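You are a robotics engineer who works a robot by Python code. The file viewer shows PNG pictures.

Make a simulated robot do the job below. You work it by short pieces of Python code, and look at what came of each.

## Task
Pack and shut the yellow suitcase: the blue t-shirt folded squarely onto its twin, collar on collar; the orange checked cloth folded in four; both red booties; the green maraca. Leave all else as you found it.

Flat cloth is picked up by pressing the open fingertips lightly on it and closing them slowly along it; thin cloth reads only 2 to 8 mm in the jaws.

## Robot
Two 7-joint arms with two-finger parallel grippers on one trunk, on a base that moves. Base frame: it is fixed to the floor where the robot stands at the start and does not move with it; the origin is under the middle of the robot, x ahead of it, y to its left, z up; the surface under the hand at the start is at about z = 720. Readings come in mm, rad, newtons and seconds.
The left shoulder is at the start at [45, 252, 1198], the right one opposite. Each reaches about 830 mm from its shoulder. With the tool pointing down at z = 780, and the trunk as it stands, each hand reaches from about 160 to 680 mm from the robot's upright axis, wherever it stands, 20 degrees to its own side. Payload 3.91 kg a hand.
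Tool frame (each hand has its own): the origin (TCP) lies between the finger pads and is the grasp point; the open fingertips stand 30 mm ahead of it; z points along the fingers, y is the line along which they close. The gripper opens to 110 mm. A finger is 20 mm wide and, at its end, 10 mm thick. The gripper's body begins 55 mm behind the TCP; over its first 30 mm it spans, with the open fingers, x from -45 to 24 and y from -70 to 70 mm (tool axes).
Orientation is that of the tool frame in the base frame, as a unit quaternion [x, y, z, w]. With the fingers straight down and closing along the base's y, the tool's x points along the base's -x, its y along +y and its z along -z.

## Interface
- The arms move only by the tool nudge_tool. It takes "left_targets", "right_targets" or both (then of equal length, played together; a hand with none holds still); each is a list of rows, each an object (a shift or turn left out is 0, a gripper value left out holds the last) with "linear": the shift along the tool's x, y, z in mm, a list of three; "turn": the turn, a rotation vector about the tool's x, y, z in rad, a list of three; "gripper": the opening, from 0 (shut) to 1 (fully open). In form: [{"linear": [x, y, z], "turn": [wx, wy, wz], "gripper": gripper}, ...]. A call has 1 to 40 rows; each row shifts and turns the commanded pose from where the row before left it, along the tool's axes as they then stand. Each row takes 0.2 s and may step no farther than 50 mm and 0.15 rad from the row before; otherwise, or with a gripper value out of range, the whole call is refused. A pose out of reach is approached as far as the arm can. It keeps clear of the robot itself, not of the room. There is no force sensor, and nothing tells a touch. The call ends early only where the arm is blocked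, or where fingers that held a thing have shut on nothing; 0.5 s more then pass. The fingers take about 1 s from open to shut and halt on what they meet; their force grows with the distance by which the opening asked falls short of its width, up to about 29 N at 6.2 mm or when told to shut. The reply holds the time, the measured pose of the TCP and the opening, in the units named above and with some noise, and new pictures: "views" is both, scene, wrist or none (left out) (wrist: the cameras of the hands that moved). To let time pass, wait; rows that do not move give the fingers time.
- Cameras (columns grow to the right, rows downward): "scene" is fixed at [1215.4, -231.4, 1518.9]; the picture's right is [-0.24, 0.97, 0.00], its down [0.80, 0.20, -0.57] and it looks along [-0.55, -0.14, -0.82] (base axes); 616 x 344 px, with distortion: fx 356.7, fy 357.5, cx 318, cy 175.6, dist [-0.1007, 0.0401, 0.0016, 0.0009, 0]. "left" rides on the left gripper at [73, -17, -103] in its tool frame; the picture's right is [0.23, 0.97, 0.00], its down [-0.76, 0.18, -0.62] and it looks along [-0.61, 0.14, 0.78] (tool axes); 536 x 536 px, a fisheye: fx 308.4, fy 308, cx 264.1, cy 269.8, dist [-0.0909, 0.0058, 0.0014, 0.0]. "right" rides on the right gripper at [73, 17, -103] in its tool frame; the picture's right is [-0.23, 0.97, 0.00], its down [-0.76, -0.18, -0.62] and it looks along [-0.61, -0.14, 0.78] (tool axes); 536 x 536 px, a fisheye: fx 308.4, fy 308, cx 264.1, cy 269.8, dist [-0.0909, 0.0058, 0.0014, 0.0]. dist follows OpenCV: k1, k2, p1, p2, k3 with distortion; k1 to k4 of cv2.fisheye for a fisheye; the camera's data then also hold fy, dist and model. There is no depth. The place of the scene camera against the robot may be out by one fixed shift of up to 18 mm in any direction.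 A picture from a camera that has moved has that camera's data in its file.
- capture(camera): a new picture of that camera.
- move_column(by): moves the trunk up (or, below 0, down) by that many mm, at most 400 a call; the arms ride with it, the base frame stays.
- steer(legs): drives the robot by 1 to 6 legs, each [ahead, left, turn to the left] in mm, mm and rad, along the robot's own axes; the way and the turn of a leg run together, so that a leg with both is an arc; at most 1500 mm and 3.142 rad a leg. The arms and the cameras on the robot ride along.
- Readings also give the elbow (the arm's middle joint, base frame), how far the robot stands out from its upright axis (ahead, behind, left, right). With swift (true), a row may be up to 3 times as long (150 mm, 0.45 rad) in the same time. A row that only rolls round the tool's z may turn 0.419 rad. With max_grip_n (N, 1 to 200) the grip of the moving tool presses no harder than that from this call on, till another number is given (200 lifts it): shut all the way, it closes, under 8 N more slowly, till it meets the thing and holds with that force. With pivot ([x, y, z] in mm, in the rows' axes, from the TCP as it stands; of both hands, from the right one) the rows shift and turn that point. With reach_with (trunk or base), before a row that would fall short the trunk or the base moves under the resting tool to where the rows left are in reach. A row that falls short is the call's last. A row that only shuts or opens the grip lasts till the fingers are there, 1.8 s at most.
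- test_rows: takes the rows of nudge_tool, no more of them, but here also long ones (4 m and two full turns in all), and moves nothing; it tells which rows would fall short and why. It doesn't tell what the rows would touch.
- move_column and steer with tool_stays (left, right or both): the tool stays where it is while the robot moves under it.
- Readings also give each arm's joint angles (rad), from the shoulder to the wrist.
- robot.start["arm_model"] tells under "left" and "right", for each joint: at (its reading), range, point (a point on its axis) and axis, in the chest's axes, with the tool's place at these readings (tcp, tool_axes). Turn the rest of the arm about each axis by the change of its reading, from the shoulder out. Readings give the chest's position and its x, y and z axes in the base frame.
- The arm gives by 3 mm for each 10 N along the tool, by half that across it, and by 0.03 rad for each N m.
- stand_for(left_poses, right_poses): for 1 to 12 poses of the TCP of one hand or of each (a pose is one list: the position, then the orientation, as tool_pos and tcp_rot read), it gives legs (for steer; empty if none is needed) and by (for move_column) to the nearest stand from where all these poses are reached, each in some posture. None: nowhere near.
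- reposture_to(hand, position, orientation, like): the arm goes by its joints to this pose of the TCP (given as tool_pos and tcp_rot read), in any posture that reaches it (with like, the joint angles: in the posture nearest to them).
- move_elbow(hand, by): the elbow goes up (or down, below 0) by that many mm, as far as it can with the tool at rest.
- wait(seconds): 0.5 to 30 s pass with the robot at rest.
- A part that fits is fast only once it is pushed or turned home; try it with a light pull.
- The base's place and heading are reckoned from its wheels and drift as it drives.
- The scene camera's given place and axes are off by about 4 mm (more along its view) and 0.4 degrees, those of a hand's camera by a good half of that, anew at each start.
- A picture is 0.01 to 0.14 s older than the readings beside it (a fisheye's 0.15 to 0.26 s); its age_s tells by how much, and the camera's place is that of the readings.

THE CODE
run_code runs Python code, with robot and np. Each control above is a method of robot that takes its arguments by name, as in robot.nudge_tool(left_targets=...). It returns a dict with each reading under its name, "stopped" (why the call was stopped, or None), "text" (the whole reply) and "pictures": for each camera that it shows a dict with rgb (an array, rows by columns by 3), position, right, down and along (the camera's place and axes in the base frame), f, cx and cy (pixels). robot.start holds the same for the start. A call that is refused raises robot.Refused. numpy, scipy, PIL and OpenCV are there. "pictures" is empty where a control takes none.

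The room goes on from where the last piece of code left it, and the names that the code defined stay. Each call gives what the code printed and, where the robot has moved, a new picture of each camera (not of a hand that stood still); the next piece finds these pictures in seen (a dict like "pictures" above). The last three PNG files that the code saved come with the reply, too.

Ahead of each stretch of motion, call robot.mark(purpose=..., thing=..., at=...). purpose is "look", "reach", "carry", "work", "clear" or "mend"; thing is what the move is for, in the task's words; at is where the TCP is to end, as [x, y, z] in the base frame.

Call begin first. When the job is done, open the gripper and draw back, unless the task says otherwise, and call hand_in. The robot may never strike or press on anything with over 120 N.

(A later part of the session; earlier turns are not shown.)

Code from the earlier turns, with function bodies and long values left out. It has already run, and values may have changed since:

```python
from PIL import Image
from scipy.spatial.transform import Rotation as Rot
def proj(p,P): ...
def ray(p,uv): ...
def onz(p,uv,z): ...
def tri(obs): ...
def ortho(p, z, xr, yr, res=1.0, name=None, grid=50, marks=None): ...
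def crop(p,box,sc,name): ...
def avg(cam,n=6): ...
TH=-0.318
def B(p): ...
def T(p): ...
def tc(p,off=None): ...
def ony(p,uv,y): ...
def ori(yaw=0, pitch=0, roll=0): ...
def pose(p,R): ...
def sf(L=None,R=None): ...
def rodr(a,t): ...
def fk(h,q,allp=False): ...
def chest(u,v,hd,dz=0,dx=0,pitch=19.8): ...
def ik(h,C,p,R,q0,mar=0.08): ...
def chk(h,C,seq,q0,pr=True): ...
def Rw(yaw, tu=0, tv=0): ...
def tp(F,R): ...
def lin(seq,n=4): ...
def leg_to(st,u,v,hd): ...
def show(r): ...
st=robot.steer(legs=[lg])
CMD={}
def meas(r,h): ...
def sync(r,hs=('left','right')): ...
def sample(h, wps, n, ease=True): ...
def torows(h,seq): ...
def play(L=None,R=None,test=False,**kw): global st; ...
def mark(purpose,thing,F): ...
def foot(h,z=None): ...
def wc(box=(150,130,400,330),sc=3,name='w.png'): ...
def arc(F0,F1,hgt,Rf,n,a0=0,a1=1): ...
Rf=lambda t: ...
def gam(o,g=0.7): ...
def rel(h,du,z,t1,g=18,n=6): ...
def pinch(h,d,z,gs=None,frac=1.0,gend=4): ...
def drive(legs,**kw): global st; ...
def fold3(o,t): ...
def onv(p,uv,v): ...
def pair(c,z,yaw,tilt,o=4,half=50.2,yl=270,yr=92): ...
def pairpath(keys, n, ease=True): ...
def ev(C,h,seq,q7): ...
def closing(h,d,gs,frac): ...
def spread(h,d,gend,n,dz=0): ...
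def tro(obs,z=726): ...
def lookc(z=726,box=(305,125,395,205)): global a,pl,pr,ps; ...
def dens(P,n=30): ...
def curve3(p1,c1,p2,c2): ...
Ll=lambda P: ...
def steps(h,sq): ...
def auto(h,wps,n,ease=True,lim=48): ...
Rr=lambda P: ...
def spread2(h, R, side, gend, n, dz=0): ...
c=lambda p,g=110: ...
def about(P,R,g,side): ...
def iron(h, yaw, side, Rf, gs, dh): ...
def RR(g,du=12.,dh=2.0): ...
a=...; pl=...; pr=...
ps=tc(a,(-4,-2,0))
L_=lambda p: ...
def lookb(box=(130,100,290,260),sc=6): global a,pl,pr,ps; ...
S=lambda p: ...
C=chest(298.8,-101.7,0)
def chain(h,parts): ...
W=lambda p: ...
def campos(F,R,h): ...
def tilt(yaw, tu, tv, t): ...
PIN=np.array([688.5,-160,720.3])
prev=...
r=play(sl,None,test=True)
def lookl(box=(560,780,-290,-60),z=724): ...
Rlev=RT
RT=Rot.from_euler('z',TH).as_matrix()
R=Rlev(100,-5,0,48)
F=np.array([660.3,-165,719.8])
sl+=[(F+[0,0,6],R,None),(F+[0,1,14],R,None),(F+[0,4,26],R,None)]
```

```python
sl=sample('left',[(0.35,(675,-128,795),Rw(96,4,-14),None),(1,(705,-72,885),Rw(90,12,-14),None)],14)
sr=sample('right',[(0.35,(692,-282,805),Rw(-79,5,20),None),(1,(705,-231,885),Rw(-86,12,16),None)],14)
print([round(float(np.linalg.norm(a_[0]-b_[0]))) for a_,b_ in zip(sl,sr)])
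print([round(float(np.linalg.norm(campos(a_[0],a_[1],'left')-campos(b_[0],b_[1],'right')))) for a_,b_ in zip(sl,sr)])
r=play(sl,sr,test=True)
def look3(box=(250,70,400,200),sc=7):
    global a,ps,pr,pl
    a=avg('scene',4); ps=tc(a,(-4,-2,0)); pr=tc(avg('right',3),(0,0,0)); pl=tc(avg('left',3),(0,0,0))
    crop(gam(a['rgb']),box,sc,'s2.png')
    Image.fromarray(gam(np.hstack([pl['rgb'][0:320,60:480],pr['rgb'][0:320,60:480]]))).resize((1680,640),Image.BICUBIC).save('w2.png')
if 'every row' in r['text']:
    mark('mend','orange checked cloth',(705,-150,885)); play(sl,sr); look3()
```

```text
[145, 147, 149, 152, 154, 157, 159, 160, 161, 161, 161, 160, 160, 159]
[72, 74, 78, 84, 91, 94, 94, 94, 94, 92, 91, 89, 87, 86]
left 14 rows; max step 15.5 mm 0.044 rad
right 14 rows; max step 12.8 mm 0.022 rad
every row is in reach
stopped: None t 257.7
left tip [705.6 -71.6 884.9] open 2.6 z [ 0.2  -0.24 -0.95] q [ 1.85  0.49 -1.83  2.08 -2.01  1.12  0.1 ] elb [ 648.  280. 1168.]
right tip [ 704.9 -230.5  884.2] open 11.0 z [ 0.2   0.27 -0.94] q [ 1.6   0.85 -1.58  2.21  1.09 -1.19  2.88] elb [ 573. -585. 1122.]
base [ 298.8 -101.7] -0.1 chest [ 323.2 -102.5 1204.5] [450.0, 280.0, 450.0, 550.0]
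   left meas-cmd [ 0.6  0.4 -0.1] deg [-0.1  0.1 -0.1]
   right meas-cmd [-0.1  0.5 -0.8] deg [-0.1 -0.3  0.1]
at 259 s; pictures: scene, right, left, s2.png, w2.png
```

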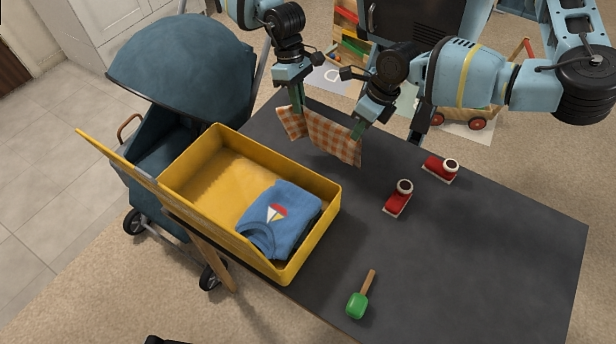

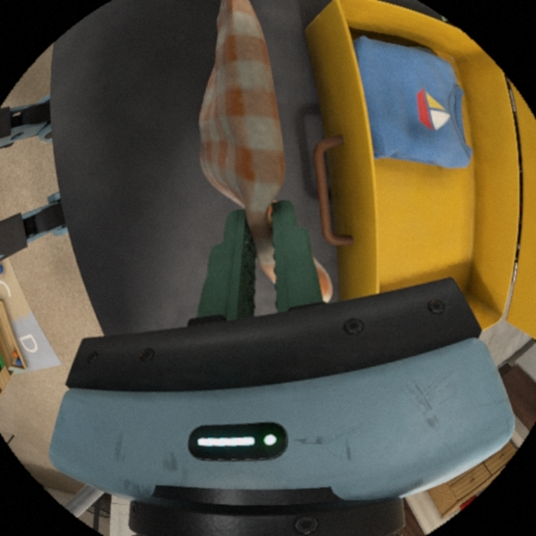

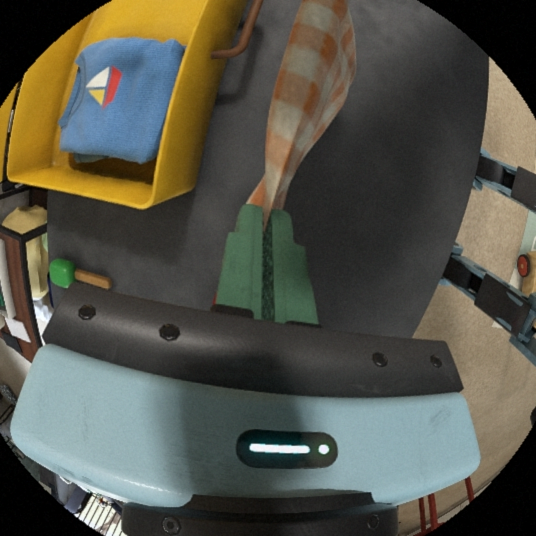

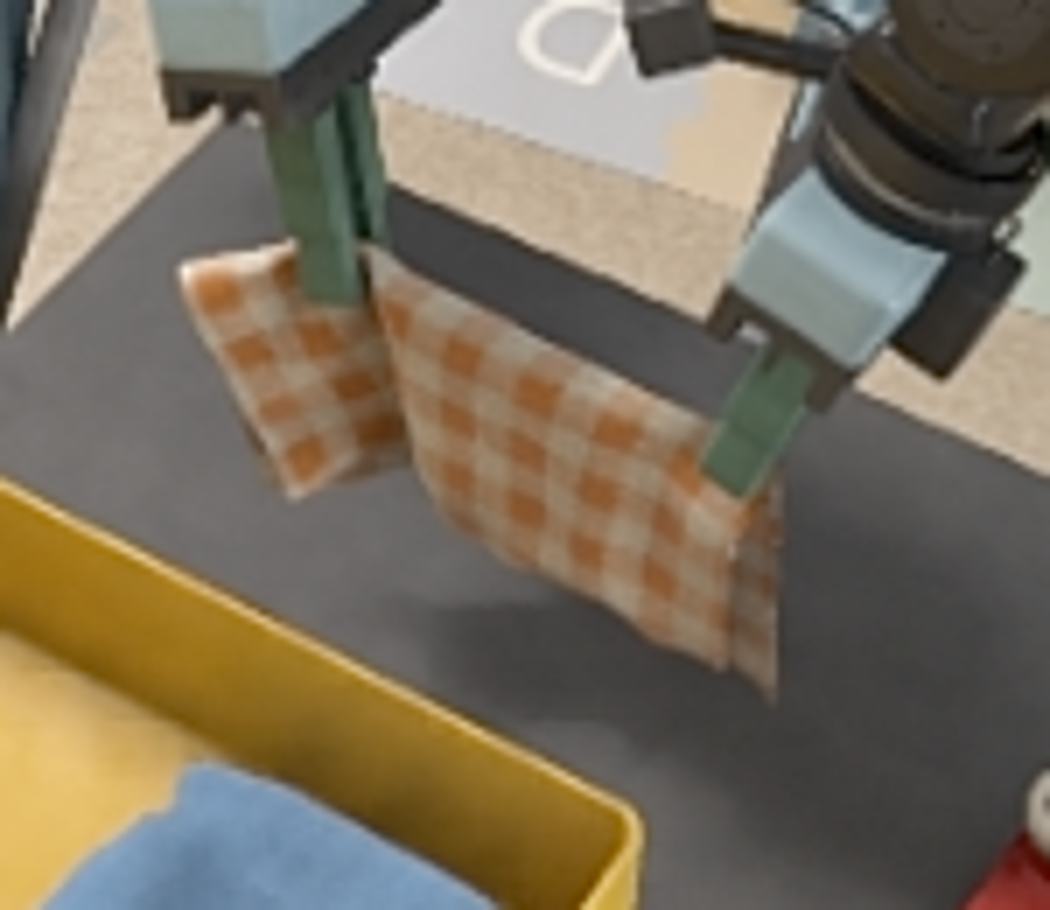

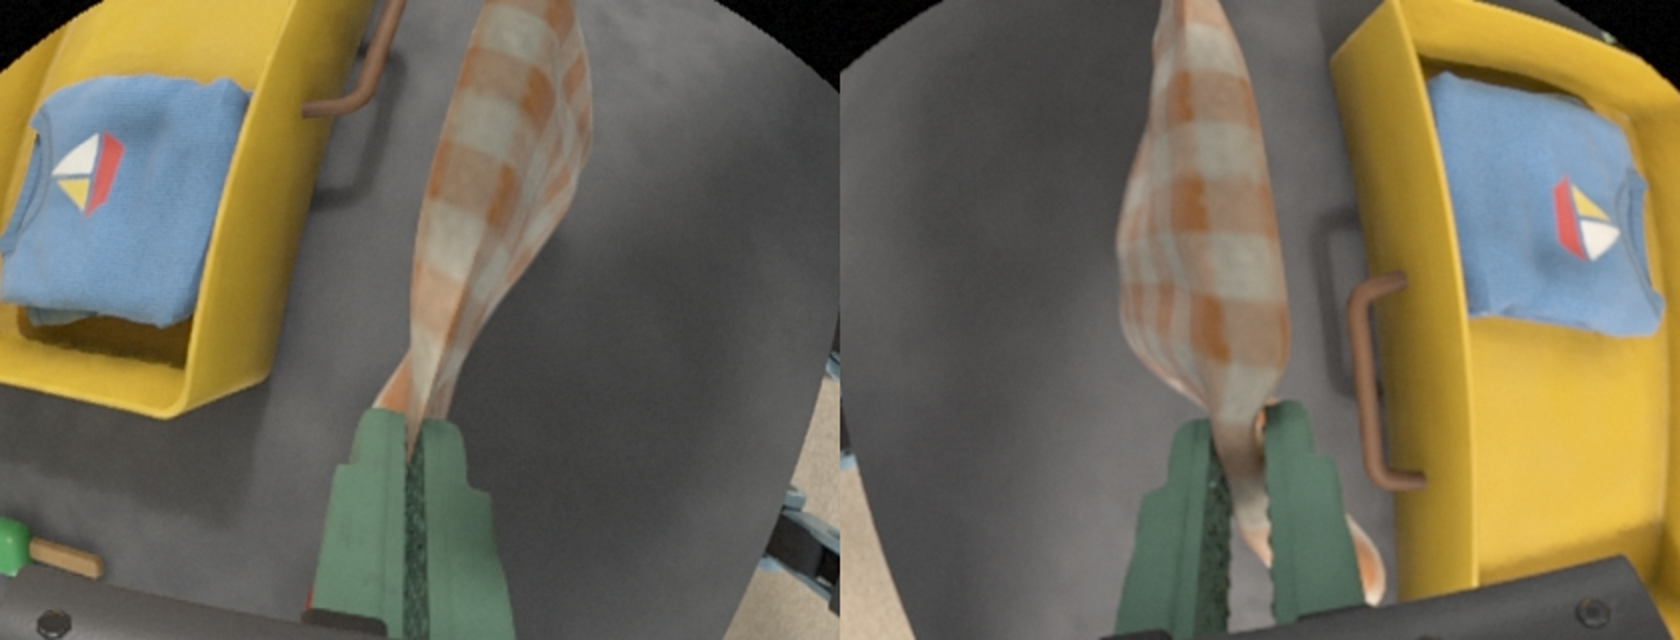

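```python
path=[(0.25,712,838,14),(0.5,682,795,20),(0.78,642,752,27),(1,618,733,30)]
sl=sample('left',[(s,(u,-72,z),Rw(90,tu,-15),None) for s,u,z,tu in path],15)
sr=sample('right',[(s,(u,-232,z),Rw(-82,tu,9),None) for s,u,z,tu in path],15)
print([round(float(np.linalg.norm(campos(a_[0],a_[1],'left')-campos(b_[0],b_[1],'right')))) for a_,b_ in zip(sl,sr)])
r=play(sl,sr,test=True)
chk('right',C,[tp(F,R) for F,R,_ in sr[2::3]],np.array(st['right_joint angles']))
chk('left',C,[tp(F,R) for F,R,_ in sl[2::3]],np.array(st['left_joint angles']))
```

```text
[84, 81, 78, 74, 72, 72, 72, 72, 72, 72, 72, 72, 72, 72, 72]
left 15 rows; max step 20.4 mm 0.037 rad
right 15 rows; max step 20.4 mm 0.041 rad
left hand would fall short: row 12, 14 (row 12: joint 5 at its end (1 is at the shoulder); short by 7.0 mm and 0.017 rad; another posture of the arm reaches the last pose; with reach_with the robot looks for a place from which the rows are in reach)
r [ 704.9 -237.9  885.3] err 0.0 0.0 [ 1.58  0.8  -1.63  2.15  1.01 -1.21  2.87] elbow [ 579. -571. 1112.]
r [ 692.8 -236.7  844.7] err 0.0 0.0 [ 1.47  0.76 -1.67  2.16  0.79 -1.24  2.92] elbow [ 574. -563. 1083.]
r [ 652.  -236.7  801. ] err 0.0 0.0 [ 1.12  0.78 -1.53  2.22  0.42 -1.3   2.92] elbow [ 522. -567. 1016.]
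r [ 619.5 -236.7  770.7] err 0.0 0.0 [ 0.9   0.78 -1.48  2.23  0.14 -1.3   2.92] elbow [ 477. -567.  980.]
r [ 603.2 -236.7  758.7] err 0.0 0.0 [ 0.8   0.78 -1.46  2.23  0.02 -1.29  2.92] elbow [ 455. -567.  968.]
l [704.9 -64.4 885. ] err 0.0 0.0 [ 1.79  0.48 -1.87  2.04 -2.1   1.07  0.11] elbow [ 645.  279. 1151.]
l [693.  -64.2 844.1] err 0.0 0.0 [ 1.69  0.47 -1.91  2.04 -2.32  1.06  0.19] elbow [ 639.  277. 1119.]
l [652.3 -64.2 800.4] err 0.0 0.0 [ 1.54  0.46 -1.98  2.1  -2.67  1.15  0.35] elbow [ 624.  273. 1071.]
l [619.8 -64.2 770.1] err 3.3 2.6 [ 1.85  0.07 -2.49  2.1  -2.78  1.09  1.01] elbow [ 671.  154. 1151.]
l [603.5 -64.2 758.1] err 6.2 4.5 [ 1.79  0.03 -2.49  2.09 -2.78  1.17  1.02] elbow [ 668.  143. 1132.]
at 259 s; pictures: scene
```

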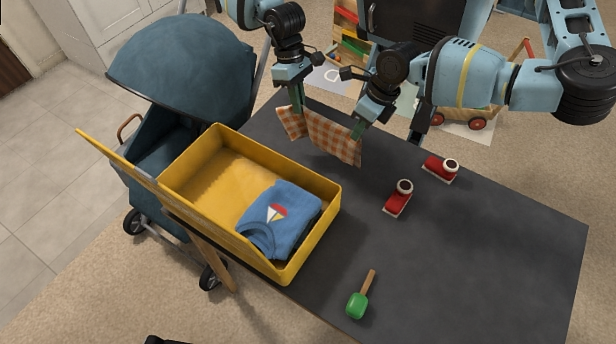

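```python
path=[(0.27,735,842,12),(0.52,706,795,12),(0.78,668,752,12),(1,640,733,12)]
sl=sample('left',[(s,(u,-72,z),Rw(90,tu,-16),None) for s,u,z,tu in path],15)
sr=sample('right',[(s,(u,-232,z),Rw(-78,tu,10),None) for s,u,z,tu in path],15)
print([round(float(np.linalg.norm(campos(a_[0],a_[1],'left')-campos(b_[0],b_[1],'right')))) for a_,b_ in zip(sl,sr)])
r=play(sl,sr,test=True)
w=chk('right',C,[tp(F,R) for F,R,_ in sr[2::3]],np.array(st['right_joint angles']))
def looks(box=(560,790,-340,-20),z=725,res=0.55):
    look3()
    Image.fromarray(gam(np.hstack([ortho(p,z,box[:2],box[2:],res,None,20,[]) for p in (pl,pr,ps)]))).save('o1.png')
if 'every row' in r['text'] and w<1:
    mark('mend','orange checked cloth',(640,-150,733)); play(sl,sr); looks()
```

```text
[85, 83, 81, 79, 77, 77, 77, 77, 77, 77, 77, 77, 77, 77, 77]
left 15 rows; max step 20.5 mm 0.009 rad
right 15 rows; max step 20.5 mm 0.044 rad
every row is in reach
r [ 723.  -238.3  891. ] err 0.0 0.0 [ 1.6   0.79 -1.61  2.09  1.09 -1.19  2.76] elbow [ 583. -568. 1117.]
r [ 721.4 -237.2  851.8] err 0.0 0.0 [ 1.55  0.74 -1.67  2.03  1.   -1.18  2.73] elbow [ 588. -556. 1101.]
r [ 684.5 -237.2  804.4] err 0.0 0.0 [ 1.44  0.75 -1.73  2.06  0.83 -1.14  2.82] elbow [ 574. -558. 1073.]
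r [ 652.2 -237.2  773.2] err 0.0 0.0 [ 1.36  0.75 -1.76  2.09  0.7  -1.12  2.89] elbow [ 561. -559. 1053.]
r [ 633.9 -237.2  761.9] err 0.0 0.0 [ 1.31  0.75 -1.78  2.11  0.63 -1.13  2.92] elbow [ 553. -560. 1043.]
stopped: None t 262.2
left tip [640.7 -72.4 733. ] open 2.6 z [ 0.2  -0.28 -0.94] q [ 1.5   0.46 -2.    2.   -2.5   0.99  0.28] elb [ 620.  272. 1060.]
right tip [ 641.  -232.5  732.3] open 11.0 z [ 0.2   0.17 -0.96] q [ 1.11  0.77 -1.54  2.11  0.61 -1.22  2.79] elb [ 524. -563. 1009.]
base [ 298.8 -101.7] -0.1 chest [ 323.6 -102.6 1204.2] [400.0, 280.0, 450.0, 520.0]
   left meas-cmd [ 0.7 -0.4 -0. ] deg [-0.4 -0.1  0.2]
   right meas-cmd [ 1.  -0.5 -0.7] deg [-0.2  0.1  0.1]
at 262 s; pictures: scene, right, left, s2.png, w2.png, o1.png
```

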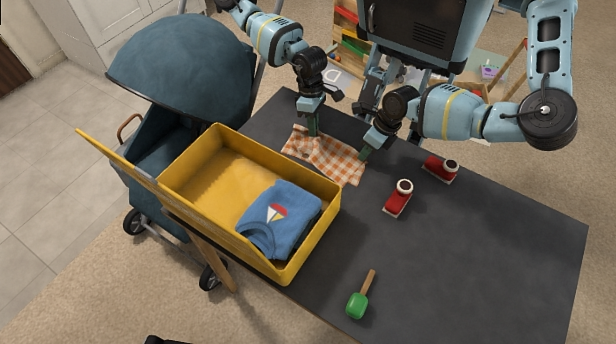

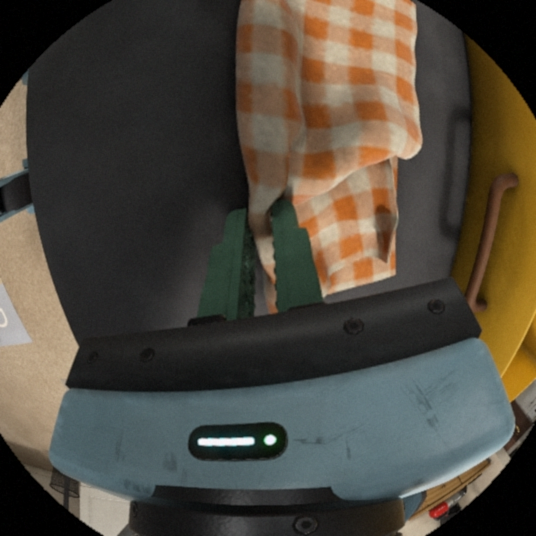

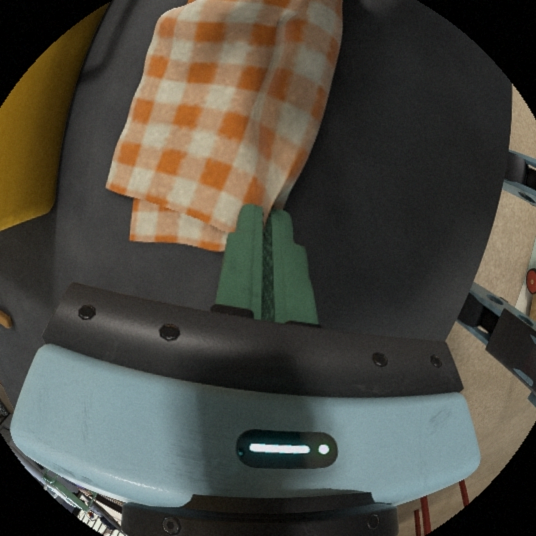

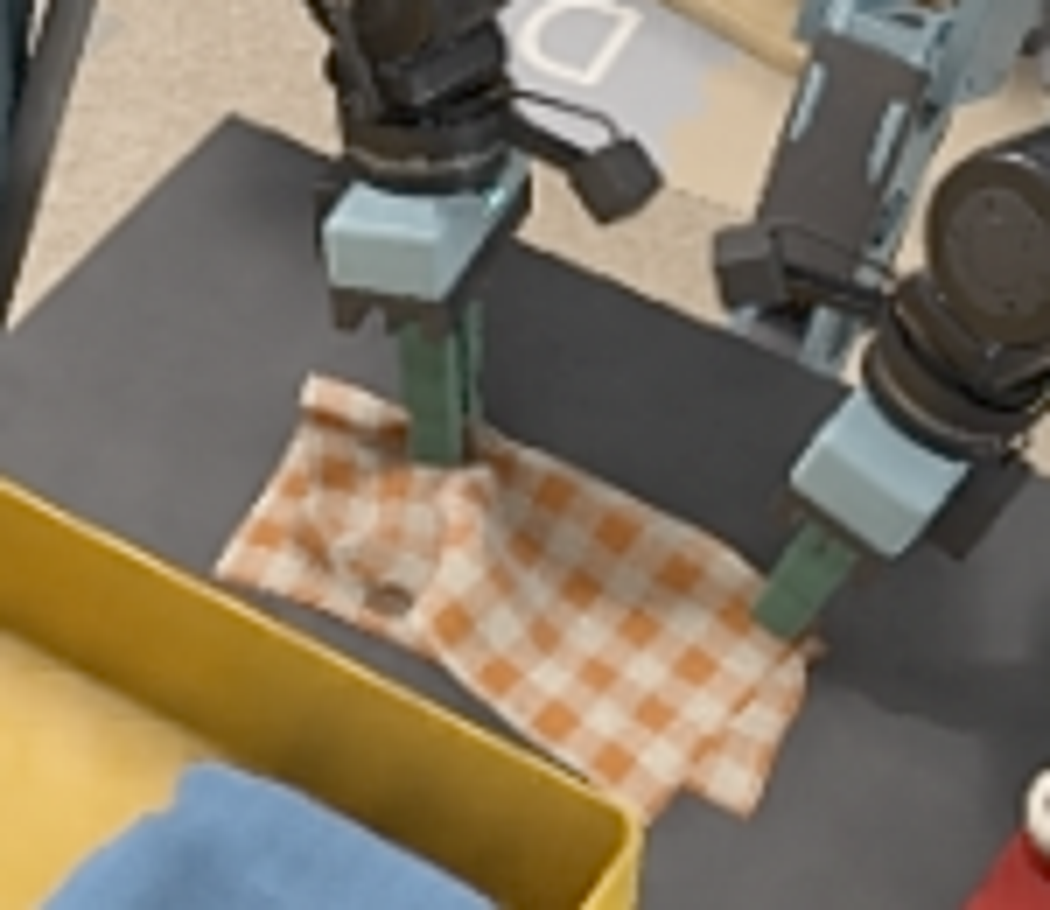

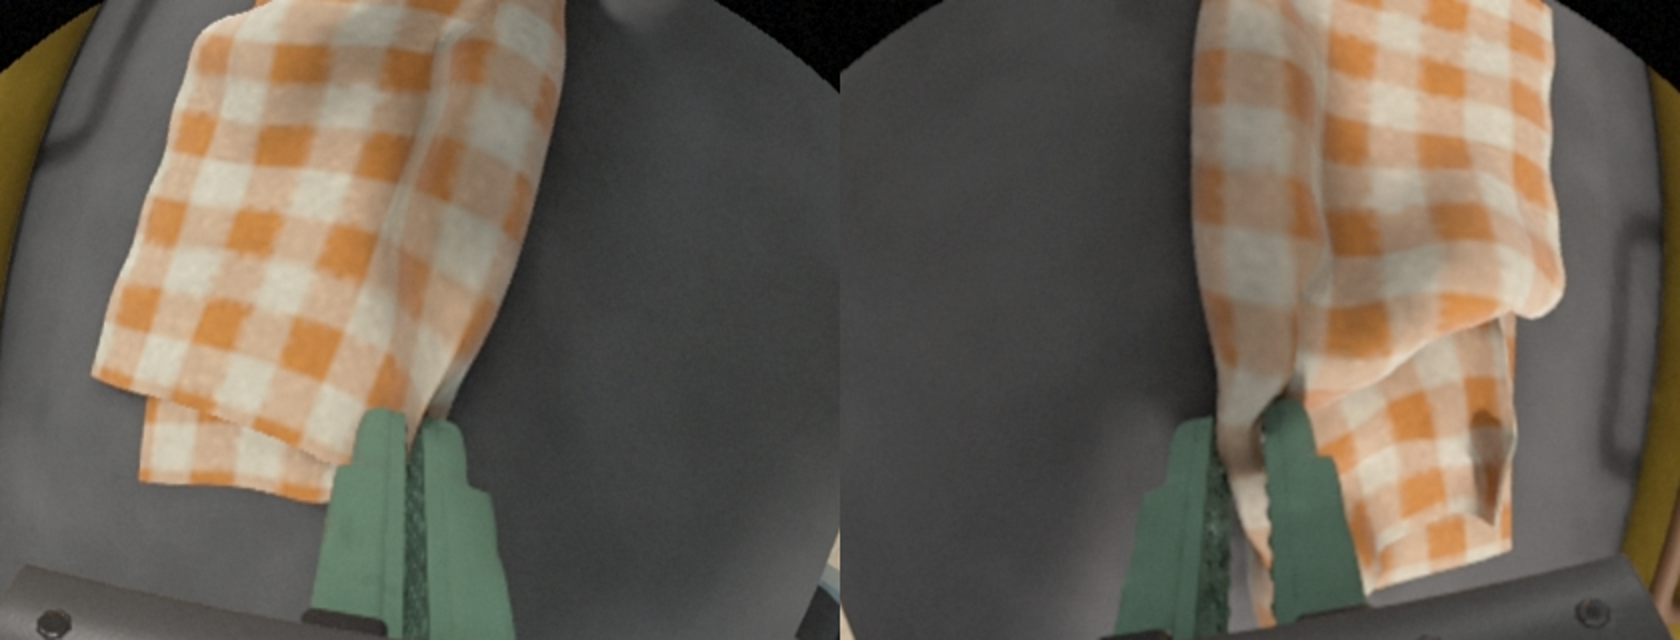

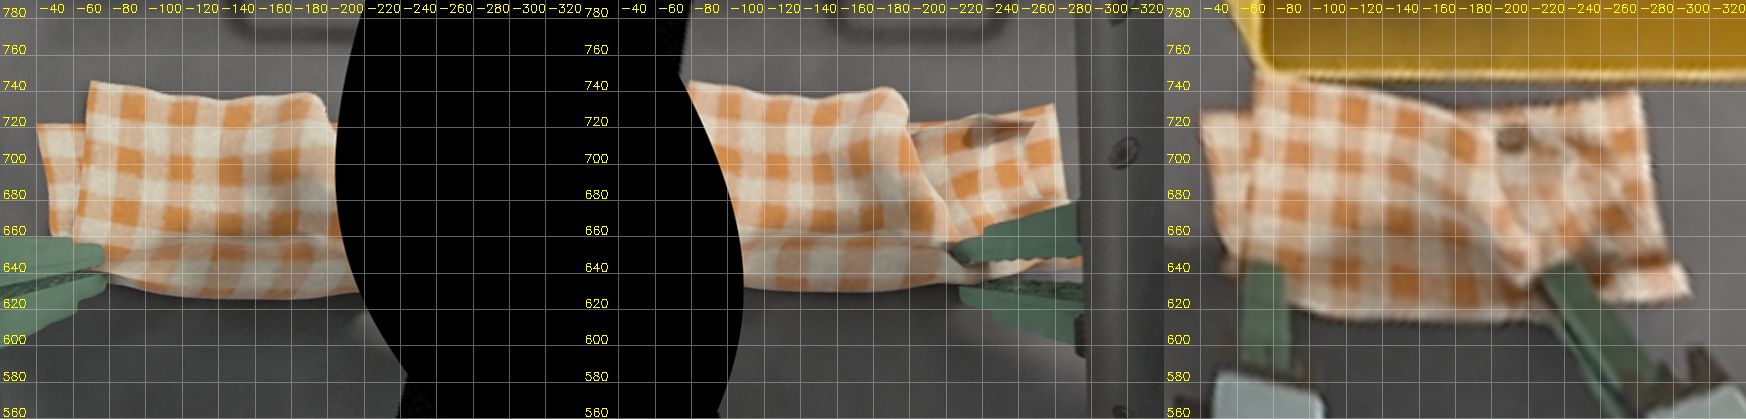

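```python
RL=Rw(86,12,-14); RRr=CMD['right'][1]; FR=CMD['right'][0]
sl=[((634,-72,731),Rw(88,12,-15),None),((627,-72,729),RL,None),((622,-72,729),RL,None),((622,-72,729),RL,20),((621,-72,731),RL,None),((617,-72,740),RL,None)]
sr=[(FR,RRr,None),(FR,RRr,None),(FR,RRr,None),(FR,RRr,24),(FR+[-1,0,2],RRr,None),(FR+[-4,0,10],RRr,None)]
sv=dict(CMD); CMD['left']=[np.array(sl[-1][0],float),RL,20]; CMD['right']=[sr[-1][0],RRr,24]
sl2=sample('left',[(0.3,(620,-50,800),Rw(88,10,-14),40),(1,(700,200,860),Rw(95,5,0),60)],14)
sr2=sample('right',[(0.3,(642,-240,785),Rw(-58,10,8),40),(1,(685,-258,775),Rw(8,0,0),62)],14)
CMD.update(sv)
r=play(sl+sl2,sr+sr2,test=True)
if 'every row' in r['text']:
    mark('clear','orange checked cloth',(685,-258,775)); play(sl+sl2,sr+sr2); looks()
    Image.fromarray(gam(np.hstack([ortho(p,725,(580,780),(-330,-10),0.4,None,20,foot('right')) for p in (pr,ps)]))).save('o1.png')
```

```text
left 20 rows; max step 36.1 mm 0.039 rad
right 20 rows; max step 11.7 mm 0.151 rad
every row is in reach
right 20 rows; max step 11.7 mm 0.151 rad
Traceback (most recent call last):
  File "code122", line 11, in <module>
    mark('clear','orange checked cloth',(685,-258,775)); play(sl+sl2,sr+sr2); looks()
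                                                         ~~~~^^^^^^^^^^^^^^^
  File "code12", line 43, in play
    r=robot.nudge_tool(**args,**kw); st=r
Refused: row 13 steps farther than a row can; nothing moved
at 262 s; pictures: scene
```

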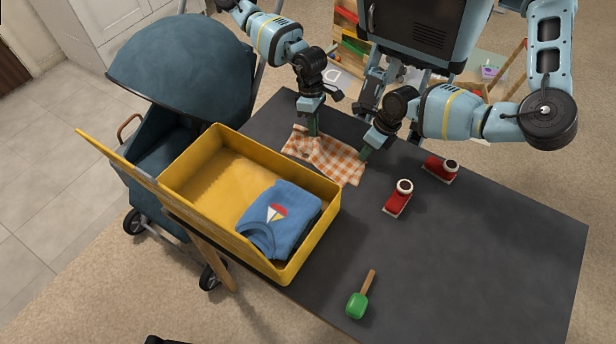

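```python
sv=dict(CMD); CMD['left']=[np.array(sl[-1][0],float),RL,20]; CMD['right']=[sr[-1][0],RRr,24]
sl2=sample('left',[(0.3,(620,-50,800),Rw(88,10,-14),40),(1,(700,200,860),Rw(95,5,0),60)],15)
sr2=sample('right',[(0.3,(642,-240,785),Rw(-58,10,8),40),(1,(685,-258,775),Rw(8,0,0),62)],15)
CMD.update(sv)
play(sl+sl2,sr+sr2); looks()
Image.fromarray(gam(np.hstack([ortho(p,725,(580,780),(-330,-10),0.4,None,20,foot('right')) for p in (pr,ps)]))).save('o1.png')
```

```text
stopped: None t 267.2
left tip [700.2 200.  859.5] open 60.6 z [ 0.09 -0.   -1.  ] q [ 1.93  1.11 -1.98  2.13 -1.87  1.19 -0.4 ] elb [ 514.  435. 1188.]
right tip [ 685.7 -257.9  773.8] open 60.9 z [ 0.01  0.   -1.  ] q [ 1.5   0.68 -1.72  1.95  1.1  -1.32  1.22] elb [ 596. -540. 1081.]
base [ 298.8 -101.7] -0.1 chest [ 323.4 -102.7 1204.3] [460.0, 280.0, 610.0, 500.0]
   left meas-cmd [ 0.2 -0.  -0.5] deg [-0.1  0.   0.1]
   right meas-cmd [ 0.7  0.1 -1.2] deg [ 0.1 -0.3 -0.1]
at 267 s; pictures: scene, right, left, s2.png, w2.png, o1.png
```

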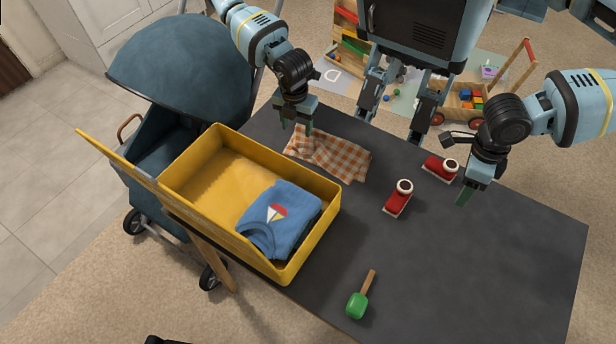

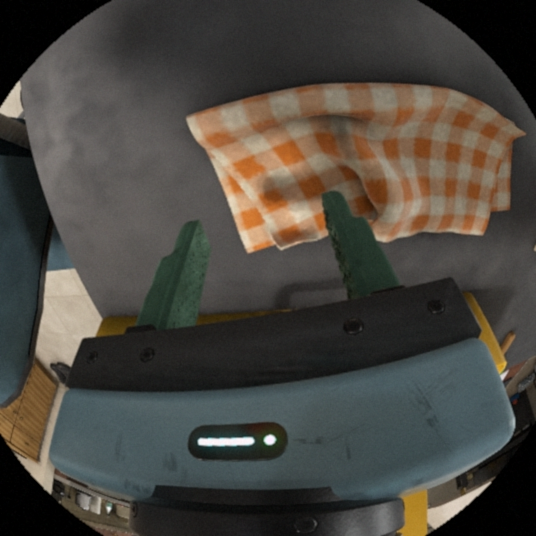

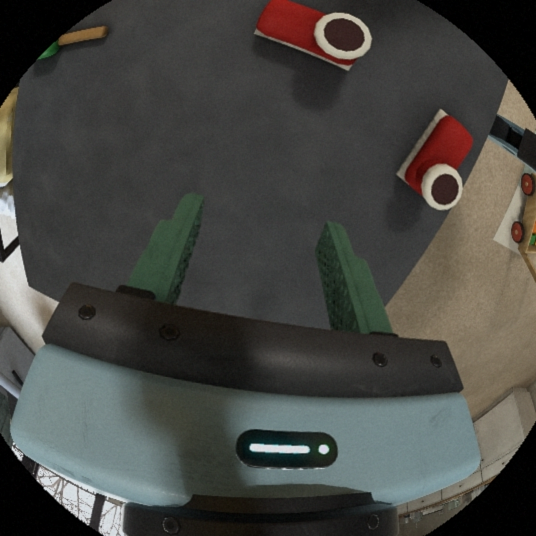

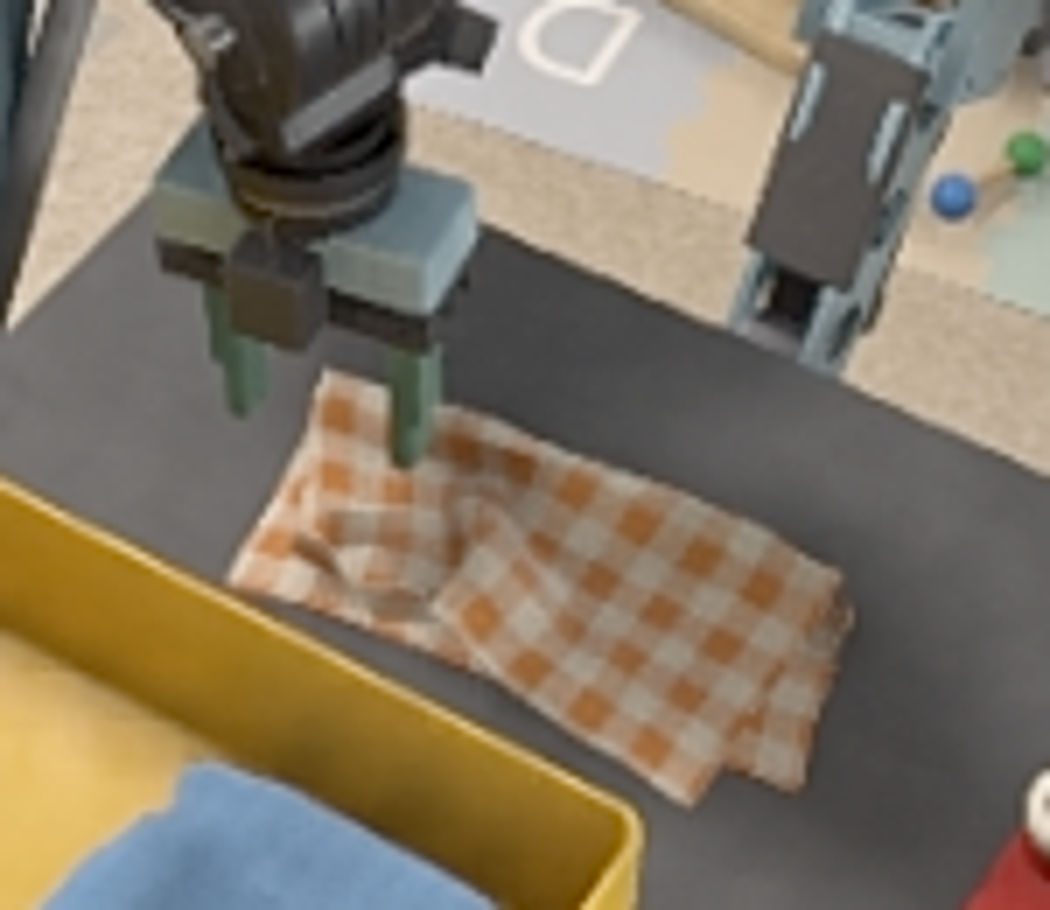

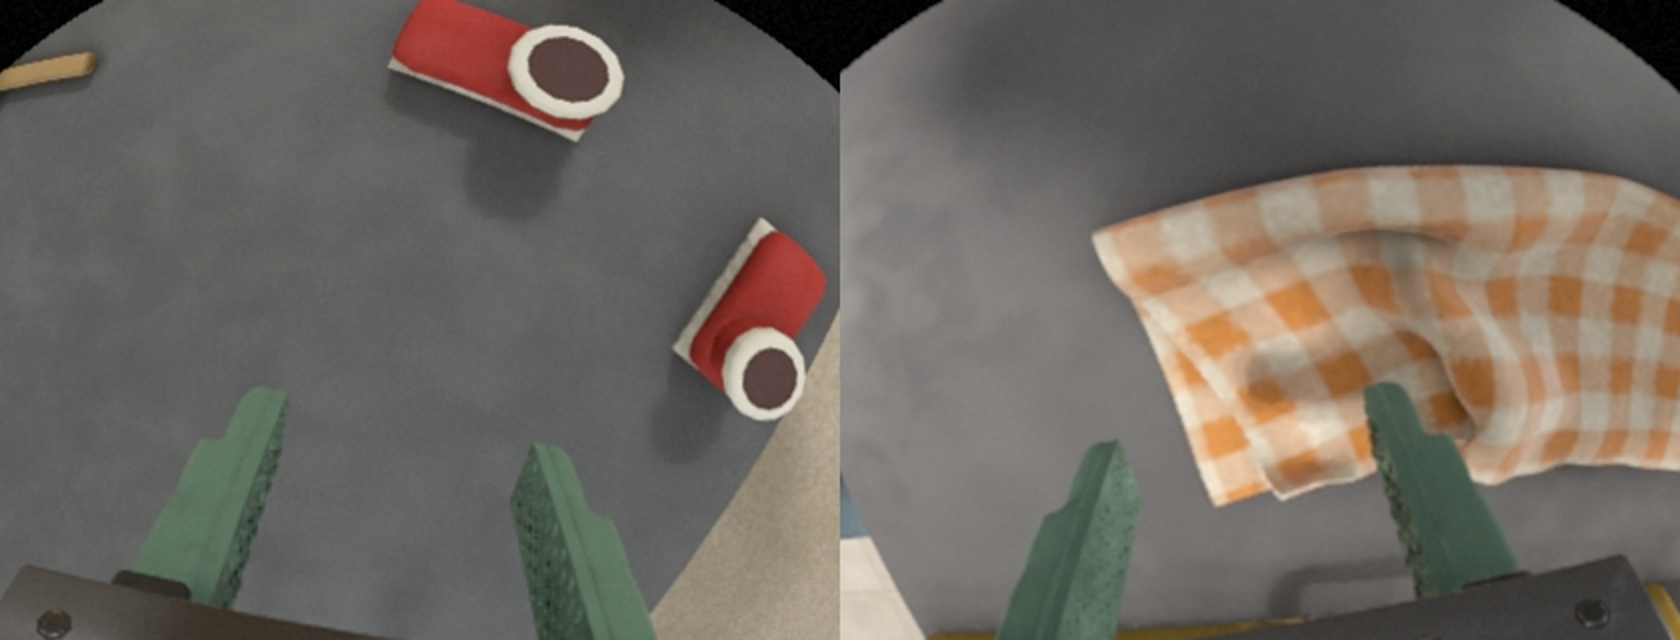

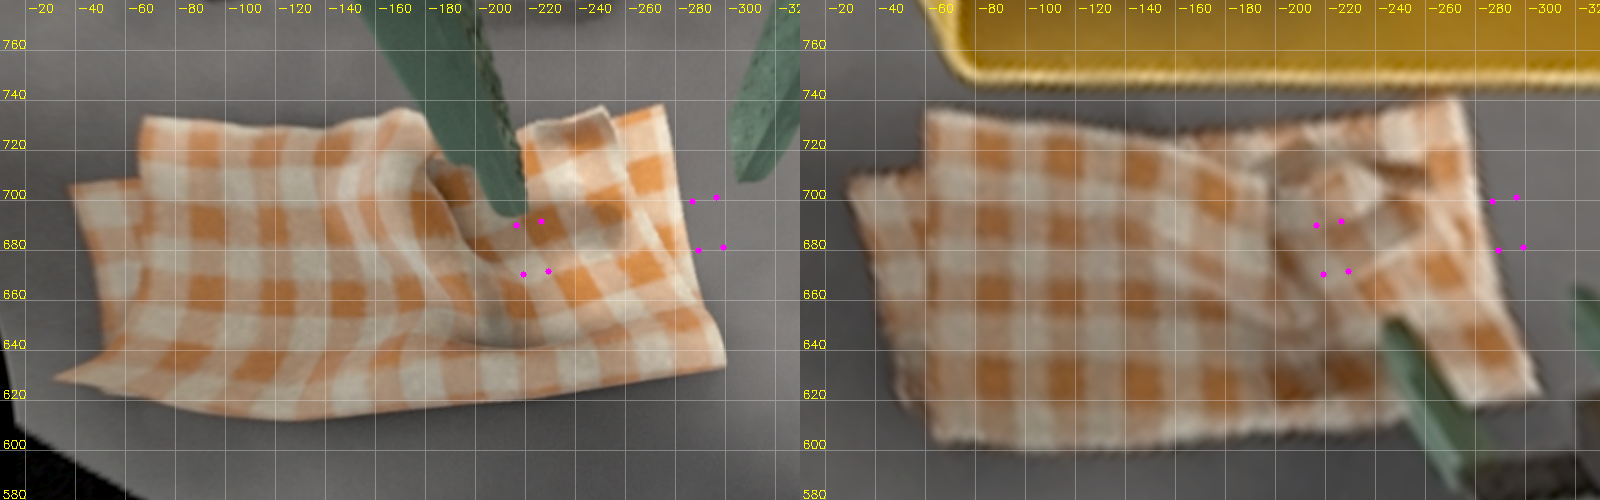

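```python
R=Rw(6,0,0); F=np.array([702.,-188,721.2])
sq=auto('right',[(0.6,F+[0,-3,32],R,56),(1,F,R,56)],8)+[(F,R,None)]
sq+=[(F,R,g) for g in (62,68,74,80,86,92,98,104,110)]+[(F,R,None)]
r=play(None,sq,test=True)
def lookr(box=(580,780,-330,-10),z=725):
    look3(); Image.fromarray(gam(np.hstack([ortho(p,z,box[:2],box[2:],0.4,None,20,foot('right')) for p in (pr,ps)]))).save('o1.png')
if 'every row' in r['text']:
    mark('mend','orange checked cloth',F); play(None,sq); lookr()
```

```text
right 19 rows; max step 19.7 mm 0.009 rad
every row is in reach
stopped: None t 271.1
left tip [700.1 199.9 858.7] open 60.6 z [ 0.09 -0.   -1.  ] q [ 1.93  1.11 -1.99  2.13 -1.87  1.18 -0.4 ] elb [ 514.  435. 1188.]
right tip [ 703.4 -186.5  722.7] open 109.0 z [ 0.  0. -1.] q [ 1.42  0.43 -1.72  1.68  1.06 -1.28  1.25] elb [ 617. -465. 1044.]
base [ 298.8 -101.7] -0.1 chest [ 323.  -102.3 1204.8] [460.0, 280.0, 610.0, 430.0]
   right meas-cmd [1.4 1.5 1.5] deg [0.  0.  0.2]
at 271 s; pictures: scene, right, s2.png, w2.png, o1.png
```

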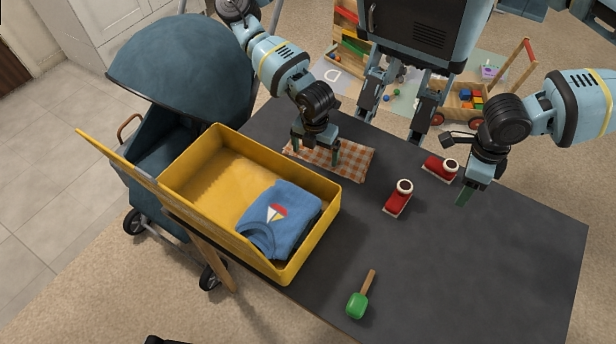

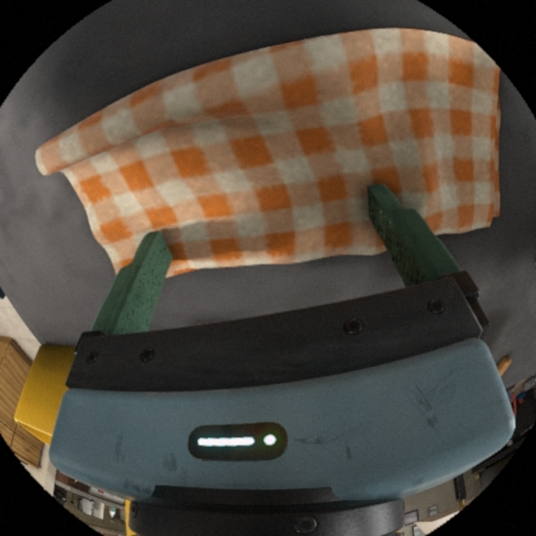

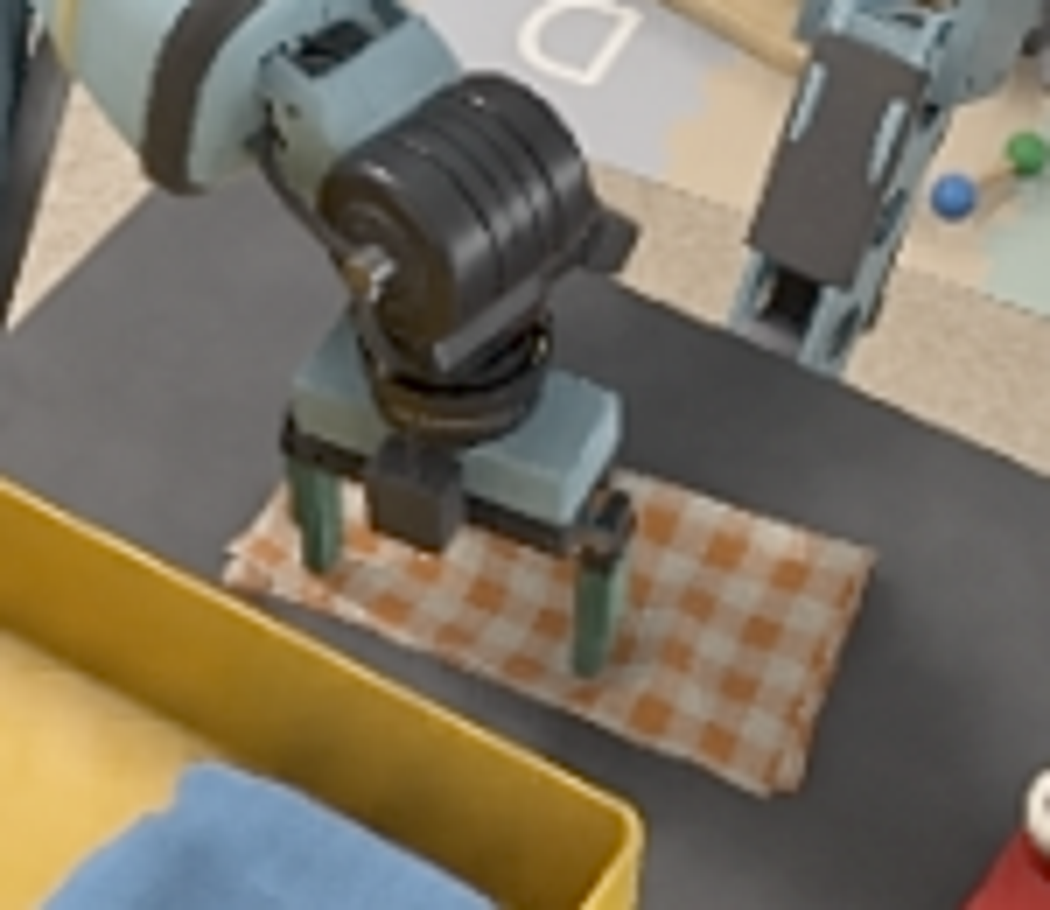

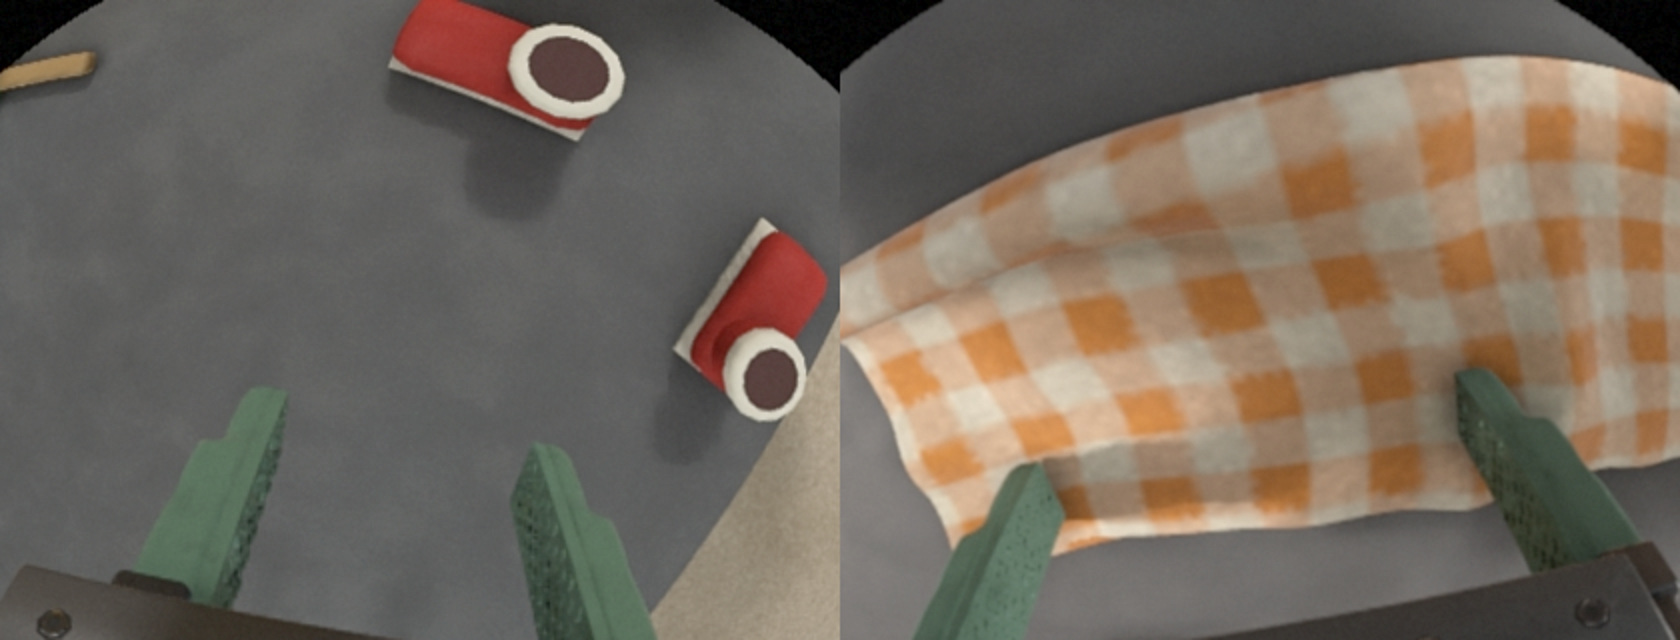

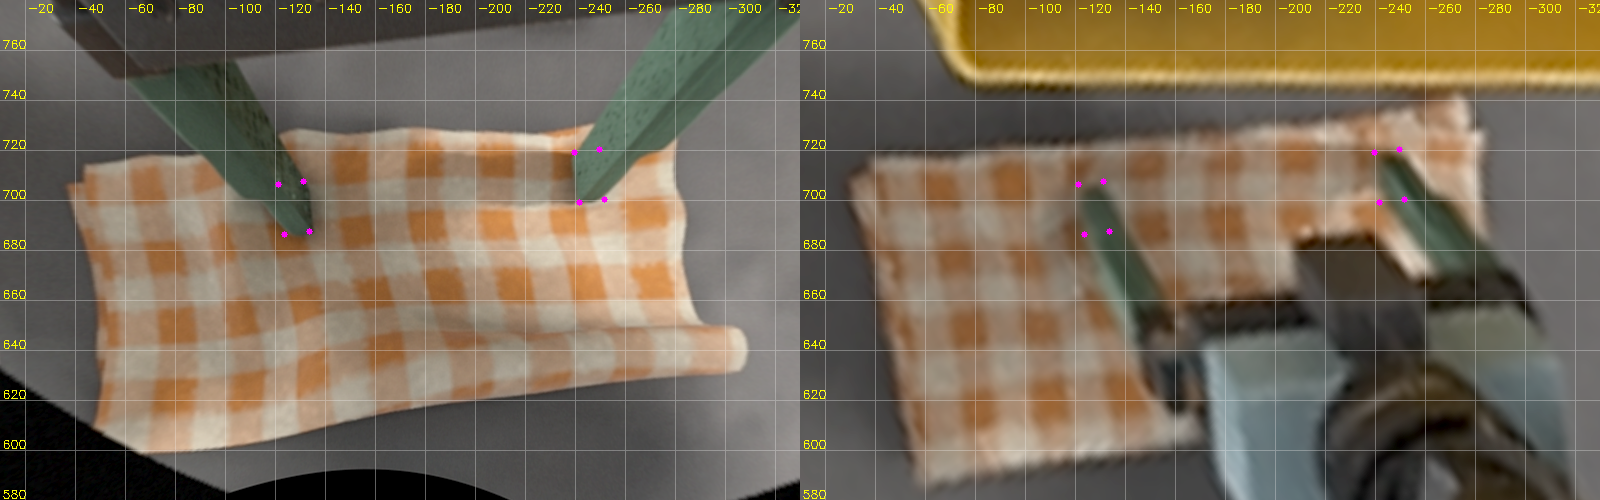

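```python
F,R0,g=CMD['right']; R=Rlev(8,0,-1.5,56)
sq=auto('right',[(0.3,F+[-4,10,30],R0,100),(1,(657,-72,755),R,56)],10)
r=play(None,sq,test=True)
if 'every row' in r['text']:
    mark('reach','orange checked cloth',(657,-72,722)); play(None,sq); lookr((570,760,-200,0))
```

```text
right 10 rows; max step 21.8 mm 0.008 rad
every row is in reach
stopped: None t 273.5
left tip [700.4 200.1 858.7] open 60.6 z [ 0.09 -0.   -1.  ] q [ 1.93  1.11 -1.98  2.13 -1.87  1.18 -0.4 ] elb [ 514.  435. 1187.]
right tip [657.7 -71.7 753.7] open 56.0 z [ 0.   -0.02 -1.  ] q [ 1.43  0.13 -1.72  1.64  1.07 -1.43  1.45] elb [ 636. -369. 1038.]
base [ 298.8 -101.7] -0.1 chest [ 323.4 -102.3 1204.2] [460.0, 280.0, 610.0, 320.0]
   right meas-cmd [ 0.7  0.3 -1.3] deg [0.1 0.  0. ]
at 273 s; pictures: scene, right, s2.png, w2.png, o1.png
```

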